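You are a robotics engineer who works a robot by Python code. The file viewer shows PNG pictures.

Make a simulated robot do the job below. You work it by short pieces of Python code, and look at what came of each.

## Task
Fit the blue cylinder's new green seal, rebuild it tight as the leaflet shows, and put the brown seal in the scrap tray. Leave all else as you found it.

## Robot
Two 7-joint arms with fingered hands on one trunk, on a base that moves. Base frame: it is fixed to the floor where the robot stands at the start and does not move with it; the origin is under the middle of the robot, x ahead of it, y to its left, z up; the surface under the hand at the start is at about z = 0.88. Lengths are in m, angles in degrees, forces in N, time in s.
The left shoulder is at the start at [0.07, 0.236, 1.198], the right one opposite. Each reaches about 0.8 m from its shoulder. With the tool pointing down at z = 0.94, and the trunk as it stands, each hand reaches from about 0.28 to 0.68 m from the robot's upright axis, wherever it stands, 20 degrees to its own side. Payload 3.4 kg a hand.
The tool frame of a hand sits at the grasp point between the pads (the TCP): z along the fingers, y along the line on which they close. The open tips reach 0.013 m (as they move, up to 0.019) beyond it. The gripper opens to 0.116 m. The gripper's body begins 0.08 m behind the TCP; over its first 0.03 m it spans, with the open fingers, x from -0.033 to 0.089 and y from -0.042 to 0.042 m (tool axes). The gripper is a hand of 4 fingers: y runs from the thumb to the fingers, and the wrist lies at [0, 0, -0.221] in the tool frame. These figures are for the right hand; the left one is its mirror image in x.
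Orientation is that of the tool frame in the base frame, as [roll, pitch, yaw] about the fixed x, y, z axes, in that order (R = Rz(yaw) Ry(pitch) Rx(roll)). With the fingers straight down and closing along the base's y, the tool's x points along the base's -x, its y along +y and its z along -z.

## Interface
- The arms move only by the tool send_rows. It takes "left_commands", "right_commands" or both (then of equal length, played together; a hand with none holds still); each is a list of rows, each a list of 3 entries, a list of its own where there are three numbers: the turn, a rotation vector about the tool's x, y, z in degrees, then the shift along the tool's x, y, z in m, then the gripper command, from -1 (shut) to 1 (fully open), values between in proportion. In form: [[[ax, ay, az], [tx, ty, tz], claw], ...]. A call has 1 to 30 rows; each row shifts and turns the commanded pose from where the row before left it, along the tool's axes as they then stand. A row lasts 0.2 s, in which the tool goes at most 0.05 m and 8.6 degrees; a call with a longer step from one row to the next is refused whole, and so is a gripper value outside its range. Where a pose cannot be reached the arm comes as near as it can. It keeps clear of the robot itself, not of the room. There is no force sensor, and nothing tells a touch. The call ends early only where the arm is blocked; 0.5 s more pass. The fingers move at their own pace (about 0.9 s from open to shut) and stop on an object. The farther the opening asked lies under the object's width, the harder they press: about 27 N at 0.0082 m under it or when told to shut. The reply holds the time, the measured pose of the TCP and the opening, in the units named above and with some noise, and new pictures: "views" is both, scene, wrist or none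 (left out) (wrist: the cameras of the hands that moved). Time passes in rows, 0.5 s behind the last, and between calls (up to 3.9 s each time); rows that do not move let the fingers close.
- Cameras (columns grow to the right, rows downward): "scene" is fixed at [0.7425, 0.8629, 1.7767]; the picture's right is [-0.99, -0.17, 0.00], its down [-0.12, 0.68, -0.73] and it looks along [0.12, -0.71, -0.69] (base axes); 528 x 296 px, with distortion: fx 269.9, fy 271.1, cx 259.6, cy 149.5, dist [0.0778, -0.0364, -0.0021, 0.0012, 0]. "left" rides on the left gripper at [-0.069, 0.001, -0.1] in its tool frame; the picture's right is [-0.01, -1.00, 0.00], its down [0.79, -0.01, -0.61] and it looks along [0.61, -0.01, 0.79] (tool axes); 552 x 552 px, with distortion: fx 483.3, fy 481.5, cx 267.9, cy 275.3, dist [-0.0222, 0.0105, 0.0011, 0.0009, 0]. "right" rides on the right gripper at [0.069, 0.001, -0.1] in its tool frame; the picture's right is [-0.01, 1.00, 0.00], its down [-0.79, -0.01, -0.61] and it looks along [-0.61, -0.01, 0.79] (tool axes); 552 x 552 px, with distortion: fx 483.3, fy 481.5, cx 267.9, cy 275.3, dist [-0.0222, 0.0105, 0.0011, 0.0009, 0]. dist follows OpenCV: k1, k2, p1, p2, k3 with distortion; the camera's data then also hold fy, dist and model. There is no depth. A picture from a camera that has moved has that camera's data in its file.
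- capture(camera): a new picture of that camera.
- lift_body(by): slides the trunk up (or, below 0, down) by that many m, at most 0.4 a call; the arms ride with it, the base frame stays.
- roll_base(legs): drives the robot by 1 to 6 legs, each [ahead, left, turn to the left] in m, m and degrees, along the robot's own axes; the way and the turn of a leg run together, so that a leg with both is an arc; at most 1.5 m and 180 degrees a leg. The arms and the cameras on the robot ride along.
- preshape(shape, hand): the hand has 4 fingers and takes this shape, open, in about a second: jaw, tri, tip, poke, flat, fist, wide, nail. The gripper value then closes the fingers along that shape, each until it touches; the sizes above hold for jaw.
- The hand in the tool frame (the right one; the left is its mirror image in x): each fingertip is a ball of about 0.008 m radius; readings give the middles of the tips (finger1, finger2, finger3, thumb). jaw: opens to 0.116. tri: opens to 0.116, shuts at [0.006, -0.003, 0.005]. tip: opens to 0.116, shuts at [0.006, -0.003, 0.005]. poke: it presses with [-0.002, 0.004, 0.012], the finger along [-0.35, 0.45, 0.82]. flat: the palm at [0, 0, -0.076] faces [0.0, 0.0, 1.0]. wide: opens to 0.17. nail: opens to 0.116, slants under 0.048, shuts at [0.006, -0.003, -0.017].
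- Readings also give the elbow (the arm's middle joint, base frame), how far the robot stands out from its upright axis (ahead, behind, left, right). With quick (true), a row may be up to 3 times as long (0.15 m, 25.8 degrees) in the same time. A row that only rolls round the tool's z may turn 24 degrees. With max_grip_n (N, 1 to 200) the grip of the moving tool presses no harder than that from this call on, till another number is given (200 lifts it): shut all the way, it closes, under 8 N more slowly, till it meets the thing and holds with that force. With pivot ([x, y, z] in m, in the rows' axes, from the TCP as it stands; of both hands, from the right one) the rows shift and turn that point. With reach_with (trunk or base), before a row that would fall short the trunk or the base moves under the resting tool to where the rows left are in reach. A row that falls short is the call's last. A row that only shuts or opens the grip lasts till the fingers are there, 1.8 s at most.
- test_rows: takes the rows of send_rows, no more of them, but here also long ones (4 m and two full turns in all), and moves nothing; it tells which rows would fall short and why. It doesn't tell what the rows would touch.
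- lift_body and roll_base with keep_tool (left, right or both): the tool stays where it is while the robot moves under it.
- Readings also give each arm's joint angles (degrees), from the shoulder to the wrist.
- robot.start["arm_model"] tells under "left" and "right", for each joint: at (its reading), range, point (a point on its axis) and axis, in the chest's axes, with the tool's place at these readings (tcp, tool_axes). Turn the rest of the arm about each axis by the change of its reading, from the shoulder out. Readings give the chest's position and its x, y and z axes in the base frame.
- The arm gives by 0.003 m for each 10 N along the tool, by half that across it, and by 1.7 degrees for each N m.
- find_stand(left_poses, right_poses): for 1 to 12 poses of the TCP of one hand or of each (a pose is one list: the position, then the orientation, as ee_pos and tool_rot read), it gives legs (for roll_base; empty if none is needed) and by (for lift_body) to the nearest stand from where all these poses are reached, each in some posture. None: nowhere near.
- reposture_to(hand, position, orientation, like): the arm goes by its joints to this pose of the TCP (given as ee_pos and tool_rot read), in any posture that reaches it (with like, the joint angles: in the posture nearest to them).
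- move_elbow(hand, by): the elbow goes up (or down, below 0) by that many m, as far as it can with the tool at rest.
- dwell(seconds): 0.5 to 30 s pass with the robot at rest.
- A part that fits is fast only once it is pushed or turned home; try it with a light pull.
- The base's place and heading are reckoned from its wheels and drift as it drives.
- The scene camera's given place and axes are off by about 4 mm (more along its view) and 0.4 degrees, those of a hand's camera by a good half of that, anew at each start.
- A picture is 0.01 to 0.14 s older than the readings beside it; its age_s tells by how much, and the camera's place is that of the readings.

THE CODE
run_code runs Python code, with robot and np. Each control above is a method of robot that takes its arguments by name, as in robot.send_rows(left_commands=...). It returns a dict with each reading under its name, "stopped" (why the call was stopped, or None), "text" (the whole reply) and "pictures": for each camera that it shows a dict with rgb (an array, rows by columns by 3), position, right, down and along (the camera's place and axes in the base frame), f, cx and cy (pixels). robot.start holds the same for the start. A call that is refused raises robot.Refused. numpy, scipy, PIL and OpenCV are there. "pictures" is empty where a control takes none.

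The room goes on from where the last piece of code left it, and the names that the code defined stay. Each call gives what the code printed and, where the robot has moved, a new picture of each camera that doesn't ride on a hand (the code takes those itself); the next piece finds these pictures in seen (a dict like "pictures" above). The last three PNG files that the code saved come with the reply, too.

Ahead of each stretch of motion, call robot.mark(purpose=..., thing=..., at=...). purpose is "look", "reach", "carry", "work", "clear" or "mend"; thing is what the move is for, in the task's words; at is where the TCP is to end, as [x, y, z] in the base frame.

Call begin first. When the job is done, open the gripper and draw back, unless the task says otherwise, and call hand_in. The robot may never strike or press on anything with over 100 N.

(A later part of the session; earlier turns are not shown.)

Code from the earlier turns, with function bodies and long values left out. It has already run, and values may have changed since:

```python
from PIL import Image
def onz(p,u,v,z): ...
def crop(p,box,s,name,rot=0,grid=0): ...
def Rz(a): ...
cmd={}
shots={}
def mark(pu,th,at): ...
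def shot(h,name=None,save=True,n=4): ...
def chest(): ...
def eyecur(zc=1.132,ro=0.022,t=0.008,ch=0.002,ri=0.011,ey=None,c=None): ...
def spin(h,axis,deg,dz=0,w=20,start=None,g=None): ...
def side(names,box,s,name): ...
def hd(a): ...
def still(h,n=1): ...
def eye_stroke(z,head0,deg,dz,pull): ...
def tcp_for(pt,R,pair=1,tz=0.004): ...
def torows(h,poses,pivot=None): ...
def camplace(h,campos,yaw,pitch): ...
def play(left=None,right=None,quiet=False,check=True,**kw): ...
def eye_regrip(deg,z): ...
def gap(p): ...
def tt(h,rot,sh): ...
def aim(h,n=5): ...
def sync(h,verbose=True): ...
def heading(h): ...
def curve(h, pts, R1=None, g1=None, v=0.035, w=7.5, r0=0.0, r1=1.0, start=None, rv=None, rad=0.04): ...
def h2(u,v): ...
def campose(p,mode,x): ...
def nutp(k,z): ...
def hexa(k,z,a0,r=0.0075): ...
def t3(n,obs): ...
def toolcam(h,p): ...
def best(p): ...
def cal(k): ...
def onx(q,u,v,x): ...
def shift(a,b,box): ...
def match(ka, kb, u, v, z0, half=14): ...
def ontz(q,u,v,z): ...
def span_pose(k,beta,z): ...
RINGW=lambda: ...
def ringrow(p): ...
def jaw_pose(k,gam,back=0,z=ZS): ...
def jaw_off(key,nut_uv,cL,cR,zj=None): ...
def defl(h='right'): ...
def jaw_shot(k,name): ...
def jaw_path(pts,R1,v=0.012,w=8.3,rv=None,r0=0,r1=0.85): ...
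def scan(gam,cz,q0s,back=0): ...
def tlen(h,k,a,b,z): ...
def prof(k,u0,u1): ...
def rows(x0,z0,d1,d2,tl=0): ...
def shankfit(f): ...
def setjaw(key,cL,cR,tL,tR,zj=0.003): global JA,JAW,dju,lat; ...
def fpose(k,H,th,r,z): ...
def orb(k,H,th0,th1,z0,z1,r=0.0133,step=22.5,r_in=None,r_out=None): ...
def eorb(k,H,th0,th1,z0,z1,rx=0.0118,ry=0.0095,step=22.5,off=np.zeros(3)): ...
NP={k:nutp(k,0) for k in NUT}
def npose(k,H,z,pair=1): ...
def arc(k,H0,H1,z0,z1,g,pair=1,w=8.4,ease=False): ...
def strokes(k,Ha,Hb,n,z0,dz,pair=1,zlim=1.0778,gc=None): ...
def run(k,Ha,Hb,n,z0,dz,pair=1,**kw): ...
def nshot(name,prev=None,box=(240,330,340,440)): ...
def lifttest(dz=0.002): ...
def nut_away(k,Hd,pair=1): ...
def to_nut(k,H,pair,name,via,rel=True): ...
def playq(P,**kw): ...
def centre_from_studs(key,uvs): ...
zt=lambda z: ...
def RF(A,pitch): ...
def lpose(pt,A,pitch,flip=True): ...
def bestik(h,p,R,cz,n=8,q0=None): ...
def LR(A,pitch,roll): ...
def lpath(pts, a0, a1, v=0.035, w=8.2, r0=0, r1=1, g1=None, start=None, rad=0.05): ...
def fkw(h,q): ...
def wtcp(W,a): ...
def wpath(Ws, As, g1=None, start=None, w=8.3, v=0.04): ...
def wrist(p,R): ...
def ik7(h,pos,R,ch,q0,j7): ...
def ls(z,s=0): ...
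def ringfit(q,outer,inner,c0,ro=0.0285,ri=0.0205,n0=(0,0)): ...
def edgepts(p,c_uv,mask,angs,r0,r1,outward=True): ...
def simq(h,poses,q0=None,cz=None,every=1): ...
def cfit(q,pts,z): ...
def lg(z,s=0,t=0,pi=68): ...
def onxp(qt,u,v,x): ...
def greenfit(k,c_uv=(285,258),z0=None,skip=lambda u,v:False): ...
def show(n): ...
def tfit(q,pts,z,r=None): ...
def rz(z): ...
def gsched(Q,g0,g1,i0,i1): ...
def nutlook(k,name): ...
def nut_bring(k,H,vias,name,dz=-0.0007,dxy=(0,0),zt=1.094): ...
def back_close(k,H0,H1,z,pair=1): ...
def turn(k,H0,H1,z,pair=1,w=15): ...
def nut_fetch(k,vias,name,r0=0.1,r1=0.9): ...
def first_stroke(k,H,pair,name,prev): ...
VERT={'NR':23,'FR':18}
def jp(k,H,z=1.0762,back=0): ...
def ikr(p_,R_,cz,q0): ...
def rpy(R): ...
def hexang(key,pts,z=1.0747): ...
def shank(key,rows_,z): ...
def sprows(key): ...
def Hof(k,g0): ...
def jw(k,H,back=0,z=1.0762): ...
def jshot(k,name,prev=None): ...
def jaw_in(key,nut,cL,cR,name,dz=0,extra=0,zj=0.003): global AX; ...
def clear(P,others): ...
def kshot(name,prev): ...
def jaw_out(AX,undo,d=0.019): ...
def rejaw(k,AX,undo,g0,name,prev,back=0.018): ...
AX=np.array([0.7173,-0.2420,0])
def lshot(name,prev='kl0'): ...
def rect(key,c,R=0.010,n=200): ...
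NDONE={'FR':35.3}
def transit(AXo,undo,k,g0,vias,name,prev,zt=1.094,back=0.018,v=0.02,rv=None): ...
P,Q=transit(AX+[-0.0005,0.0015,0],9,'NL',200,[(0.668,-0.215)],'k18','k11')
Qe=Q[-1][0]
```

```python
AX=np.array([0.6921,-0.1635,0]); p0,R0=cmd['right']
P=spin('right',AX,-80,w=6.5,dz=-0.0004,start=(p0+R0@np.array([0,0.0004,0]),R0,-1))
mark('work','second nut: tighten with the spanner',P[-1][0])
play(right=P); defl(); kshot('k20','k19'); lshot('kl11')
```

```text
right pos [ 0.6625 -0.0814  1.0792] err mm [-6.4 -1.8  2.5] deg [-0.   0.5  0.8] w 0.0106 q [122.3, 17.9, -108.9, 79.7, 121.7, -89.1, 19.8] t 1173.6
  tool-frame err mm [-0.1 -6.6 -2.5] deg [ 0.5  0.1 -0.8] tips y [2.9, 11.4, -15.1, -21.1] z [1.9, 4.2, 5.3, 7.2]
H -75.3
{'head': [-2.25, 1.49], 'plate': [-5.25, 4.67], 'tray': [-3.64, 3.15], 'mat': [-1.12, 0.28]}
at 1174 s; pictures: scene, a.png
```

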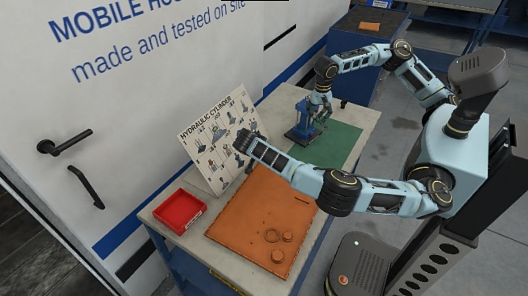

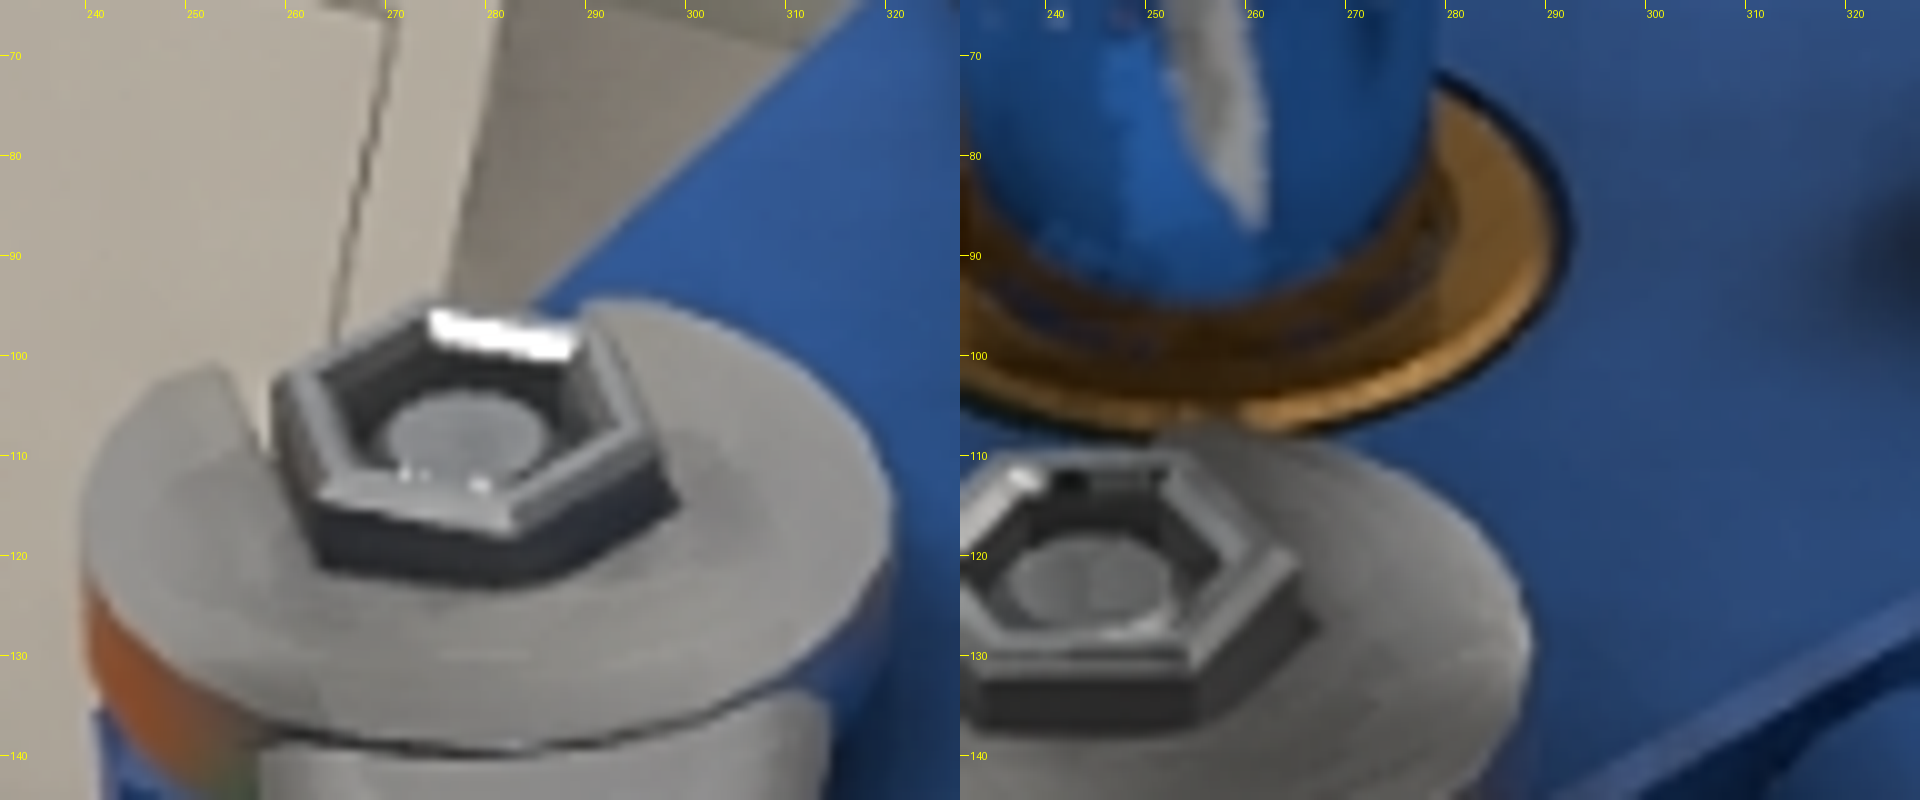

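```python
side(['kl10','kl11'],(190,110,370,390),4,'kl11s.png')
p=shots['k20']; Image.fromarray(p['rgb']).resize((1104,1104),Image.BICUBIC).save('k20f.png')
crop(p,(205,90,300,160),11,'k20c.png',grid=10)
```

```text
at 1174 s; pictures: kl11s.png, k20f.png, k20c.png
```

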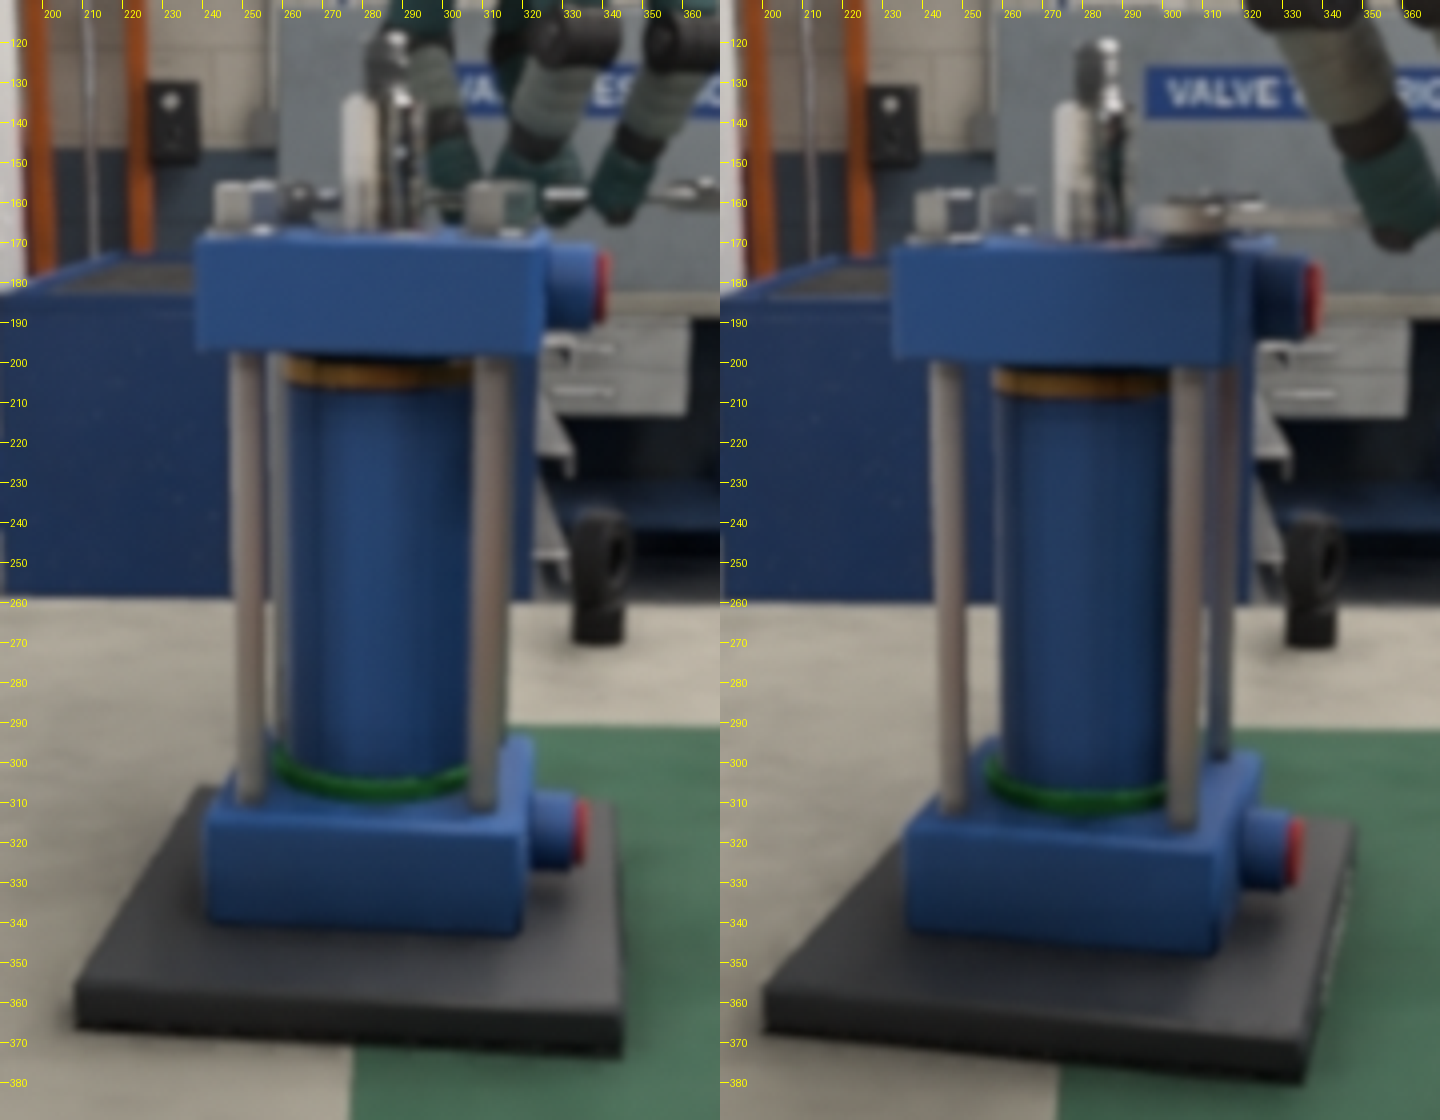

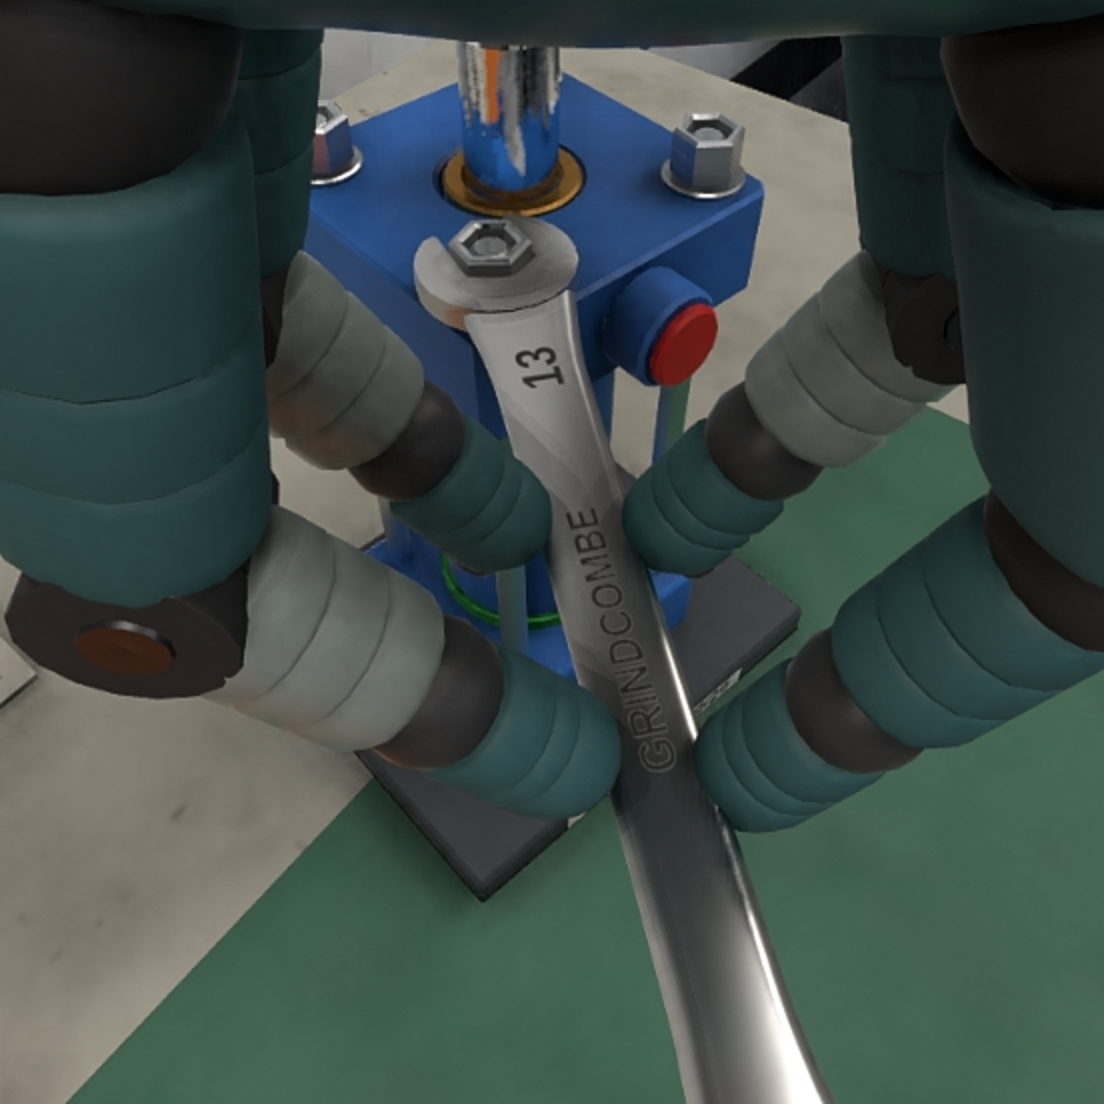

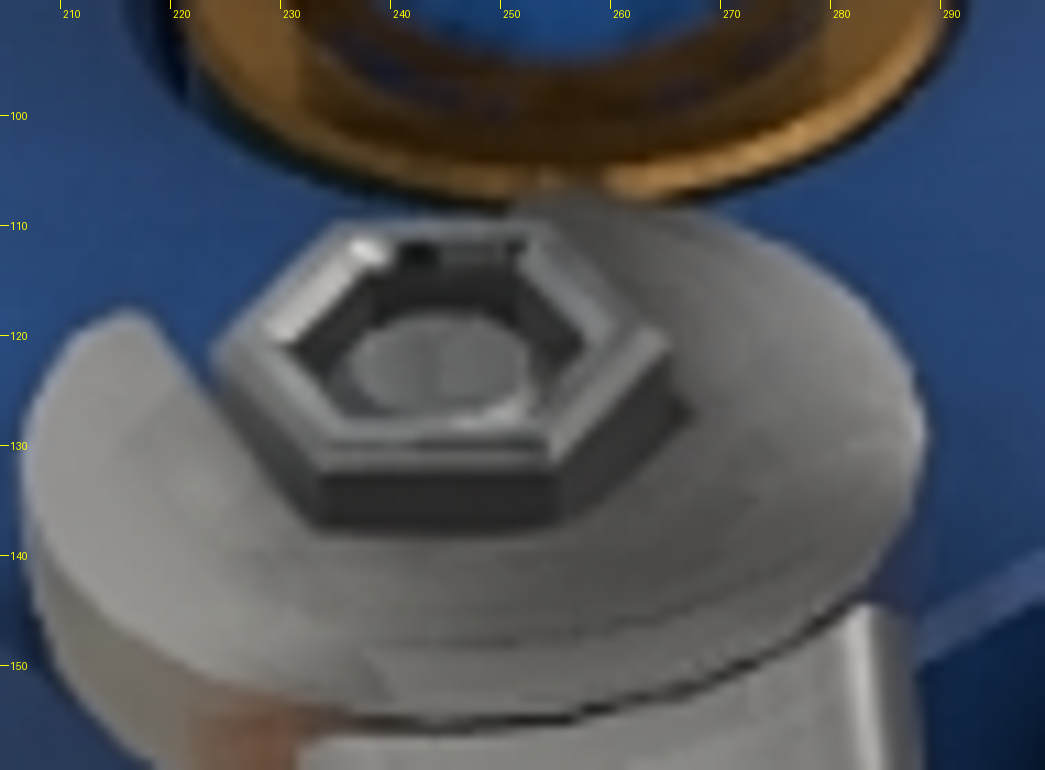

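```python
print(hexang('k20',[(223.8,121.3),(235,110),(253.5,109.5),(265,120.3),(254.5,131.5),(233.7,132)]))
crop(shots['k20'],(320,45,390,110),12,'k20nr.png',grid=10); crop(shots['k20'],(130,30,400,180),5,'k20h.png',grid=10)
```

```text
(np.float64(17.4), array([ 0.6995, -0.1531]), np.float64(7.2), np.float64(0.37))
at 1174 s; pictures: k20nr.png, k20h.png
```

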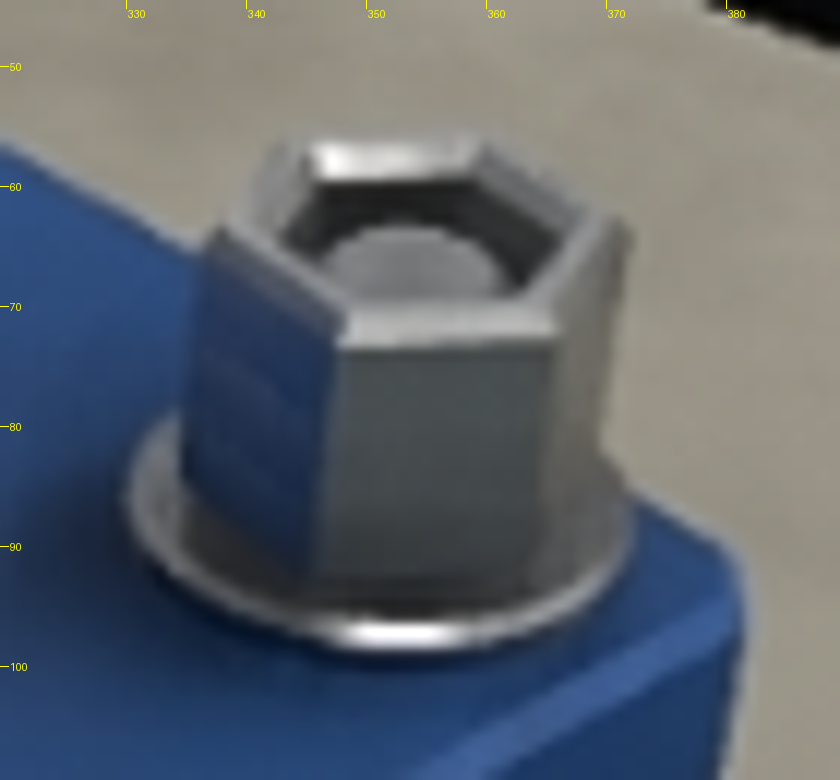

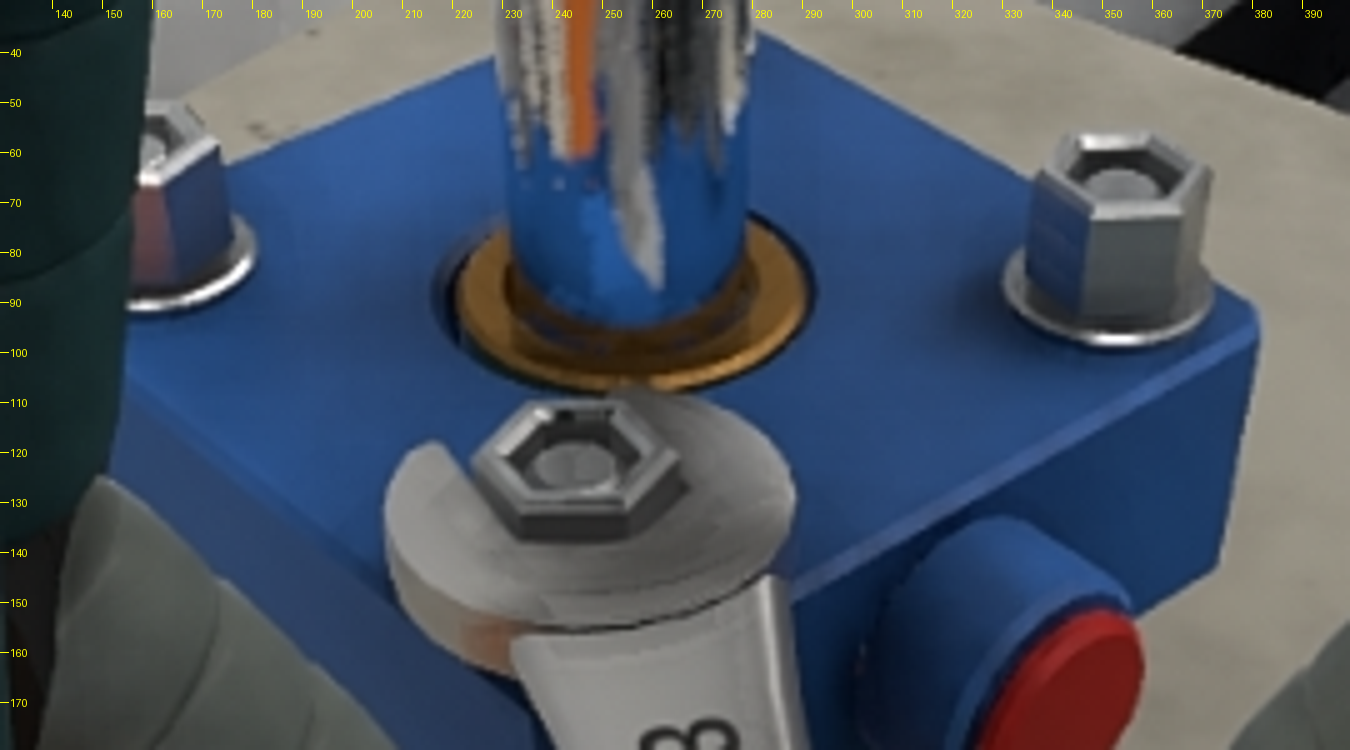

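```python
shots['k20'].pop('aim',None)
a=hexang('k20',[(223.8,121.3),(235,110),(253.5,109.5),(265,120.3),(254.5,131.5),(233.7,132)]); print('NL',a)
b=hexang('k20',[(337.5,63),(343,56),(359.5,55.5),(371.5,63.3),(365.5,72),(348,72.5)]); print('NR',b)
q=cal('k20')
def eang(p1,p2,z=1.062): d=onz(q,*p2,z)-onz(q,*p1,z); return round(np.degrees(np.arctan2(d[1],d[0])),1)
print('NL->NR',np.degrees(np.arctan2(*(b[1]-a[1])[::-1])).round(1),np.linalg.norm(b[1]-a[1]).round(4),'edges',eang((288,147),(378,94)),eang((283,37),(335,65.5)),eang((175,62.5),(227,42)))
print('old NL->NR',np.degrees(np.arctan2(*(NP['NR']-NP['NL'])[1::-1])).round(1))
print('gland centre',onz(q,256,88,1.062).round(4))
```

```text
NL (np.float64(17.8), array([ 0.6965, -0.1551]), np.float64(7.3), np.float64(0.36))
NR (np.float64(18.3), array([ 0.6655, -0.2033]), np.float64(7.1), np.float64(0.74))
NL->NR -122.7 0.0573 edges -122.0 147.9 -125.0
old NL->NR -117.0
gland centre [ 0.7048 -0.1952  1.062 ]
at 1174 s; pictures: none, as the robot has not moved
```

```python
def fshift(key,ref):
    a=shots[ref]['rgb'].astype(float); b=shots[key]['rgb'].astype(float)
    f=lambda x:((x[...,1]+x[...,2])/2-x[...,0])/(x.sum(2)+30)
    out=[]
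    for (r0,r1,c0,c1) in [(372,384,240,380),(249,259,245,340)]:
        pr=f(b)[r0:r1,c0:c1].mean(0); m=pr<0.5*(np.percentile(pr,90)+np.percentile(pr,10)); 
        ii=np.where(m)[0]; 
        # longest run of non-teal
        runs=np.split(ii,np.where(np.diff(ii)>1)[0]+1); rr=max(runs,key=len); out.append((c0+rr[0],c0+rr[-1]))
    return out
for k in ['r75','r76','r77','r78','r79','r80','k1','k2','k3','k5','k6','k7','k8','k9','k10','k12','k13','k14','k15','k16','k17','k18','k19','k20']:
    o=fshift(k,'k1'); print(k,o,'near',np.mean(o[0]),'far',np.mean(o[1]))
side(['r75','r77','k2','k10','k17','k20'],(230,60,370,470),2,'bend.png')
```

```text
r75 [(np.int64(265), np.int64(309)), (np.int64(267), np.int64(305))] near 287.0 far 286.0
r76 [(np.int64(258), np.int64(301)), (np.int64(266), np.int64(303))] near 279.5 far 284.5
r77 [(np.int64(251), np.int64(293)), (np.int64(262), np.int64(300))] near 272.0 far 281.0
r78 [(np.int64(252), np.int64(294)), (np.int64(260), np.int64(300))] near 273.0 far 280.0
r79 [(np.int64(255), np.int64(297)), (np.int64(259), np.int64(300))] near 276.0 far 279.5
r80 [(np.int64(267), np.int64(309)), (np.int64(269), np.int64(309))] near 288.0 far 289.0
k1 [(np.int64(268), np.int64(307)), (np.int64(270), np.int64(307))] near 287.5 far 288.5
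k2 [(np.int64(268), np.int64(306)), (np.int64(272), np.int64(308))] near 287.0 far 290.0
k3 [(np.int64(272), np.int64(310)), (np.int64(271), np.int64(308))] near 291.0 far 289.5
k5 [(np.int64(269), np.int64(308)), (np.int64(269), np.int64(306))] near 288.5 far 287.5
k6 [(np.int64(274), np.int64(313)), (np.int64(272), np.int64(308))] near 293.5 far 290.0
k7 [(np.int64(277), np.int64(315)), (np.int64(273), np.int64(308))] near 296.0 far 290.5
k8 [(np.int64(279), np.int64(317)), (np.int64(273), np.int64(308))] near 298.0 far 290.5
k9 [(np.int64(279), np.int64(317)), (np.int64(272), np.int64(308))] near 298.0 far 290.0
k10 [(np.int64(279), np.int64(318)), (np.int64(272), np.int64(308))] near 298.5 far 290.0
k12 [(np.int64(267), np.int64(306)), (np.int64(267), np.int64(306))] near 286.5 far 286.5
k13 [(np.int64(280), np.int64(321)), (np.int64(274), np.int64(310))] near 300.5 far 292.0
k14 [(np.int64(281), np.int64(322)), (np.int64(275), np.int64(311))] near 301.5 far 293.0
k15 [(np.int64(281), np.int64(322)), (np.int64(274), np.int64(310))] near 301.5 far 292.0
k16 [(np.int64(283), np.int64(323)), (np.int64(274), np.int64(310))] near 303.0 far 292.0
k17 [(np.int64(285), np.int64(326)), (np.int64(274), np.int64(310))] near 305.5 far 292.0
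k18 [(np.int64(267), np.int64(305)), (np.int64(269), np.int64(305))] near 286.0 far 287.0
k19 [(np.int64(269), np.int64(307)), (np.int64(269), np.int64(305))] near 288.0 far 287.0
k20 [(np.int64(311), np.int64(346)), (np.int64(275), np.int64(311))] near 328.5 far 293.0
at 1174 s; pictures: bend.png
```

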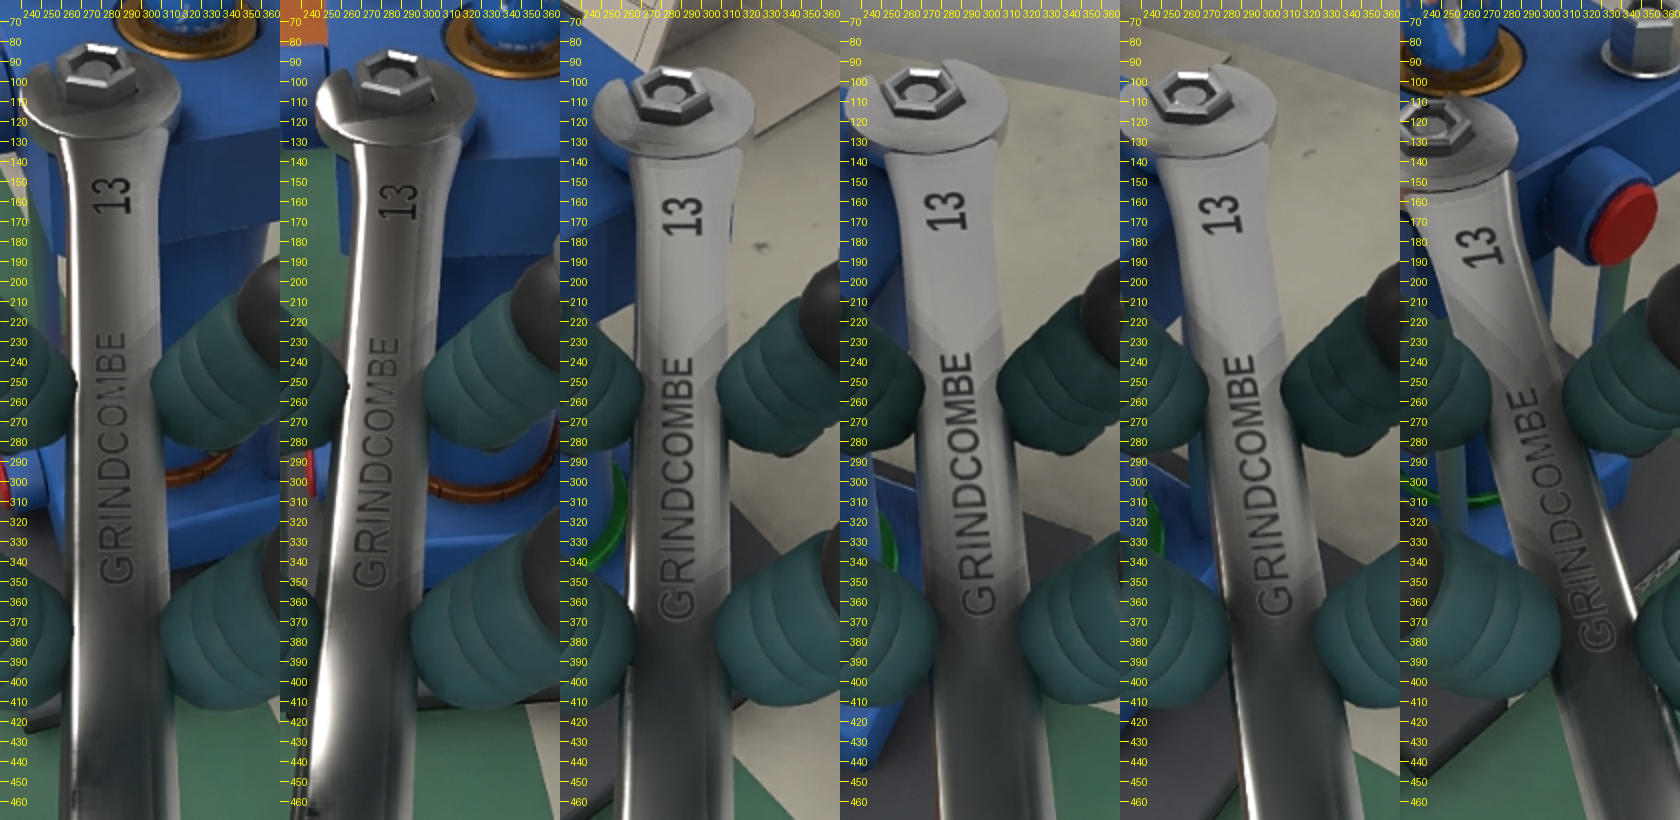

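```python
q=toolcam('right',shots['k20']); nt=ontz(q,244.3,120.8,shots['k20']['tcp'][2]-1.0747); print('nut in tool',nt.round(4))
far=ontz(q,293,254,0.004); print(far.round(4),'nut to far pair',np.linalg.norm((nt-far)[:2]).round(4))
L=np.linalg.norm((nt-far)[:2])-far[0]
JAW=np.array([-L,0.0005,0]); print(JAW)
# new places of the nuts: turn -5.5 deg, NL to its measured place
NLn=np.array([0.6967,-0.1551,0]); old=dict(NP)
for k in NP: NP[k]=NLn+Rz(-5.5)@(old[k]-old['NL'])
C=np.mean([NP[k] for k in NP],0); CY=-32.4; print(NP,C)
VERT.update(NL=17.8,NR=18.0,FL=15.1,FR=29.8); NDONE['NL']=17.8
p1,R1=jp('NL',-59,1.0772)
print(cmd['right'][0],p1)
P=jaw_path([p1+R1@JAW],R1,w=4,r1=1.0)
mark('clear','second nut',p1)
play(right=P); defl(); p=shot('right','k21',save=False); side(['k19','k21'],(210,50,370,470),3,'k21s.png'); print(fshift('k21','k1')); lshot('kl12','kl11')
```

```text
nut in tool [-0.0814  0.0144  0.0045]
[-0.0194 -0.0016  0.004 ] nut to far pair 0.064
[-0.08341878  0.0005      0.        ]
{'NL': array([ 0.6967, -0.1551,  0.    ]), 'NR': array([ 0.66501459, -0.20485599,  0.        ]), 'FR': array([ 0.71435301, -0.2344787 ,  0.        ]), 'FL': array([ 0.74567398, -0.18552279,  0.        ])} [ 0.70543539 -0.19498937  0.        ]
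[ 0.66887258 -0.07961765  1.076725  ] [ 0.65330757 -0.08385366  1.0772    ]
right pos [ 0.6537 -0.0832  1.077 ] err mm [ 0.4  0.7 -0.2] deg [-0.3  0.1  0.1] w 0.0 q [122.3, 21.3, -107.2, 84.8, 119.8, -89.0, 6.5] t 1176.2
  tool-frame err mm [0.4 0.7 0.2] deg [ 0.2 -0.2 -0.1] tips y [5.1, 5.0, -7.4, -5.7] z [5.6, 4.2, 4.7, 4.6]
[(np.int64(346), np.int64(379)), (np.int64(297), np.int64(318))]
{'head': [2.27, -0.78], 'plate': [2.18, -1.76], 'tray': [3.94, -3.86], 'mat': [0.66, -0.08]}
at 1183 s; pictures: scene, k21s.png
```

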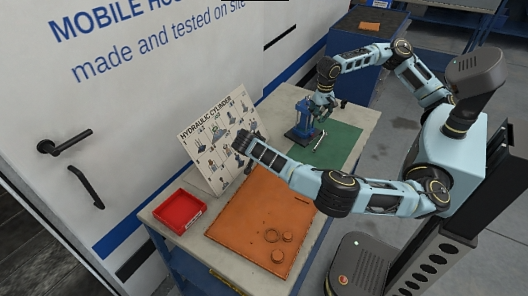

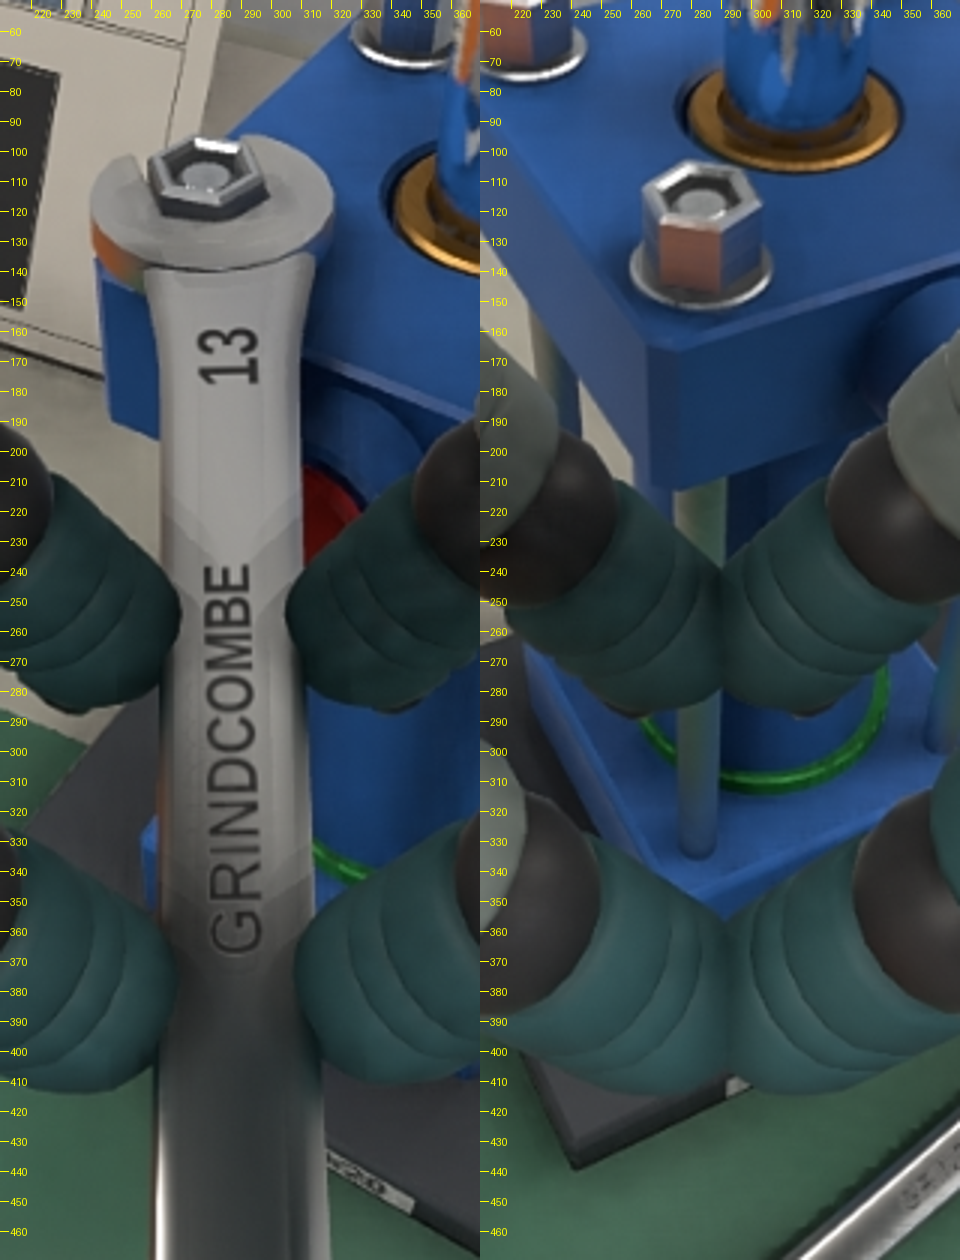

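```python
p=shot('right','k22'); p['aim']=cmd['right']; q=shot('left','kl13'); q['aim']=cmd['left']; s=shot('scene','ks1',save=False); crop(s,(240,80,380,200),8,'ks1c.png',grid=10)
```

```text
at 1192 s; pictures: k22.png, kl13.png, ks1c.png
```

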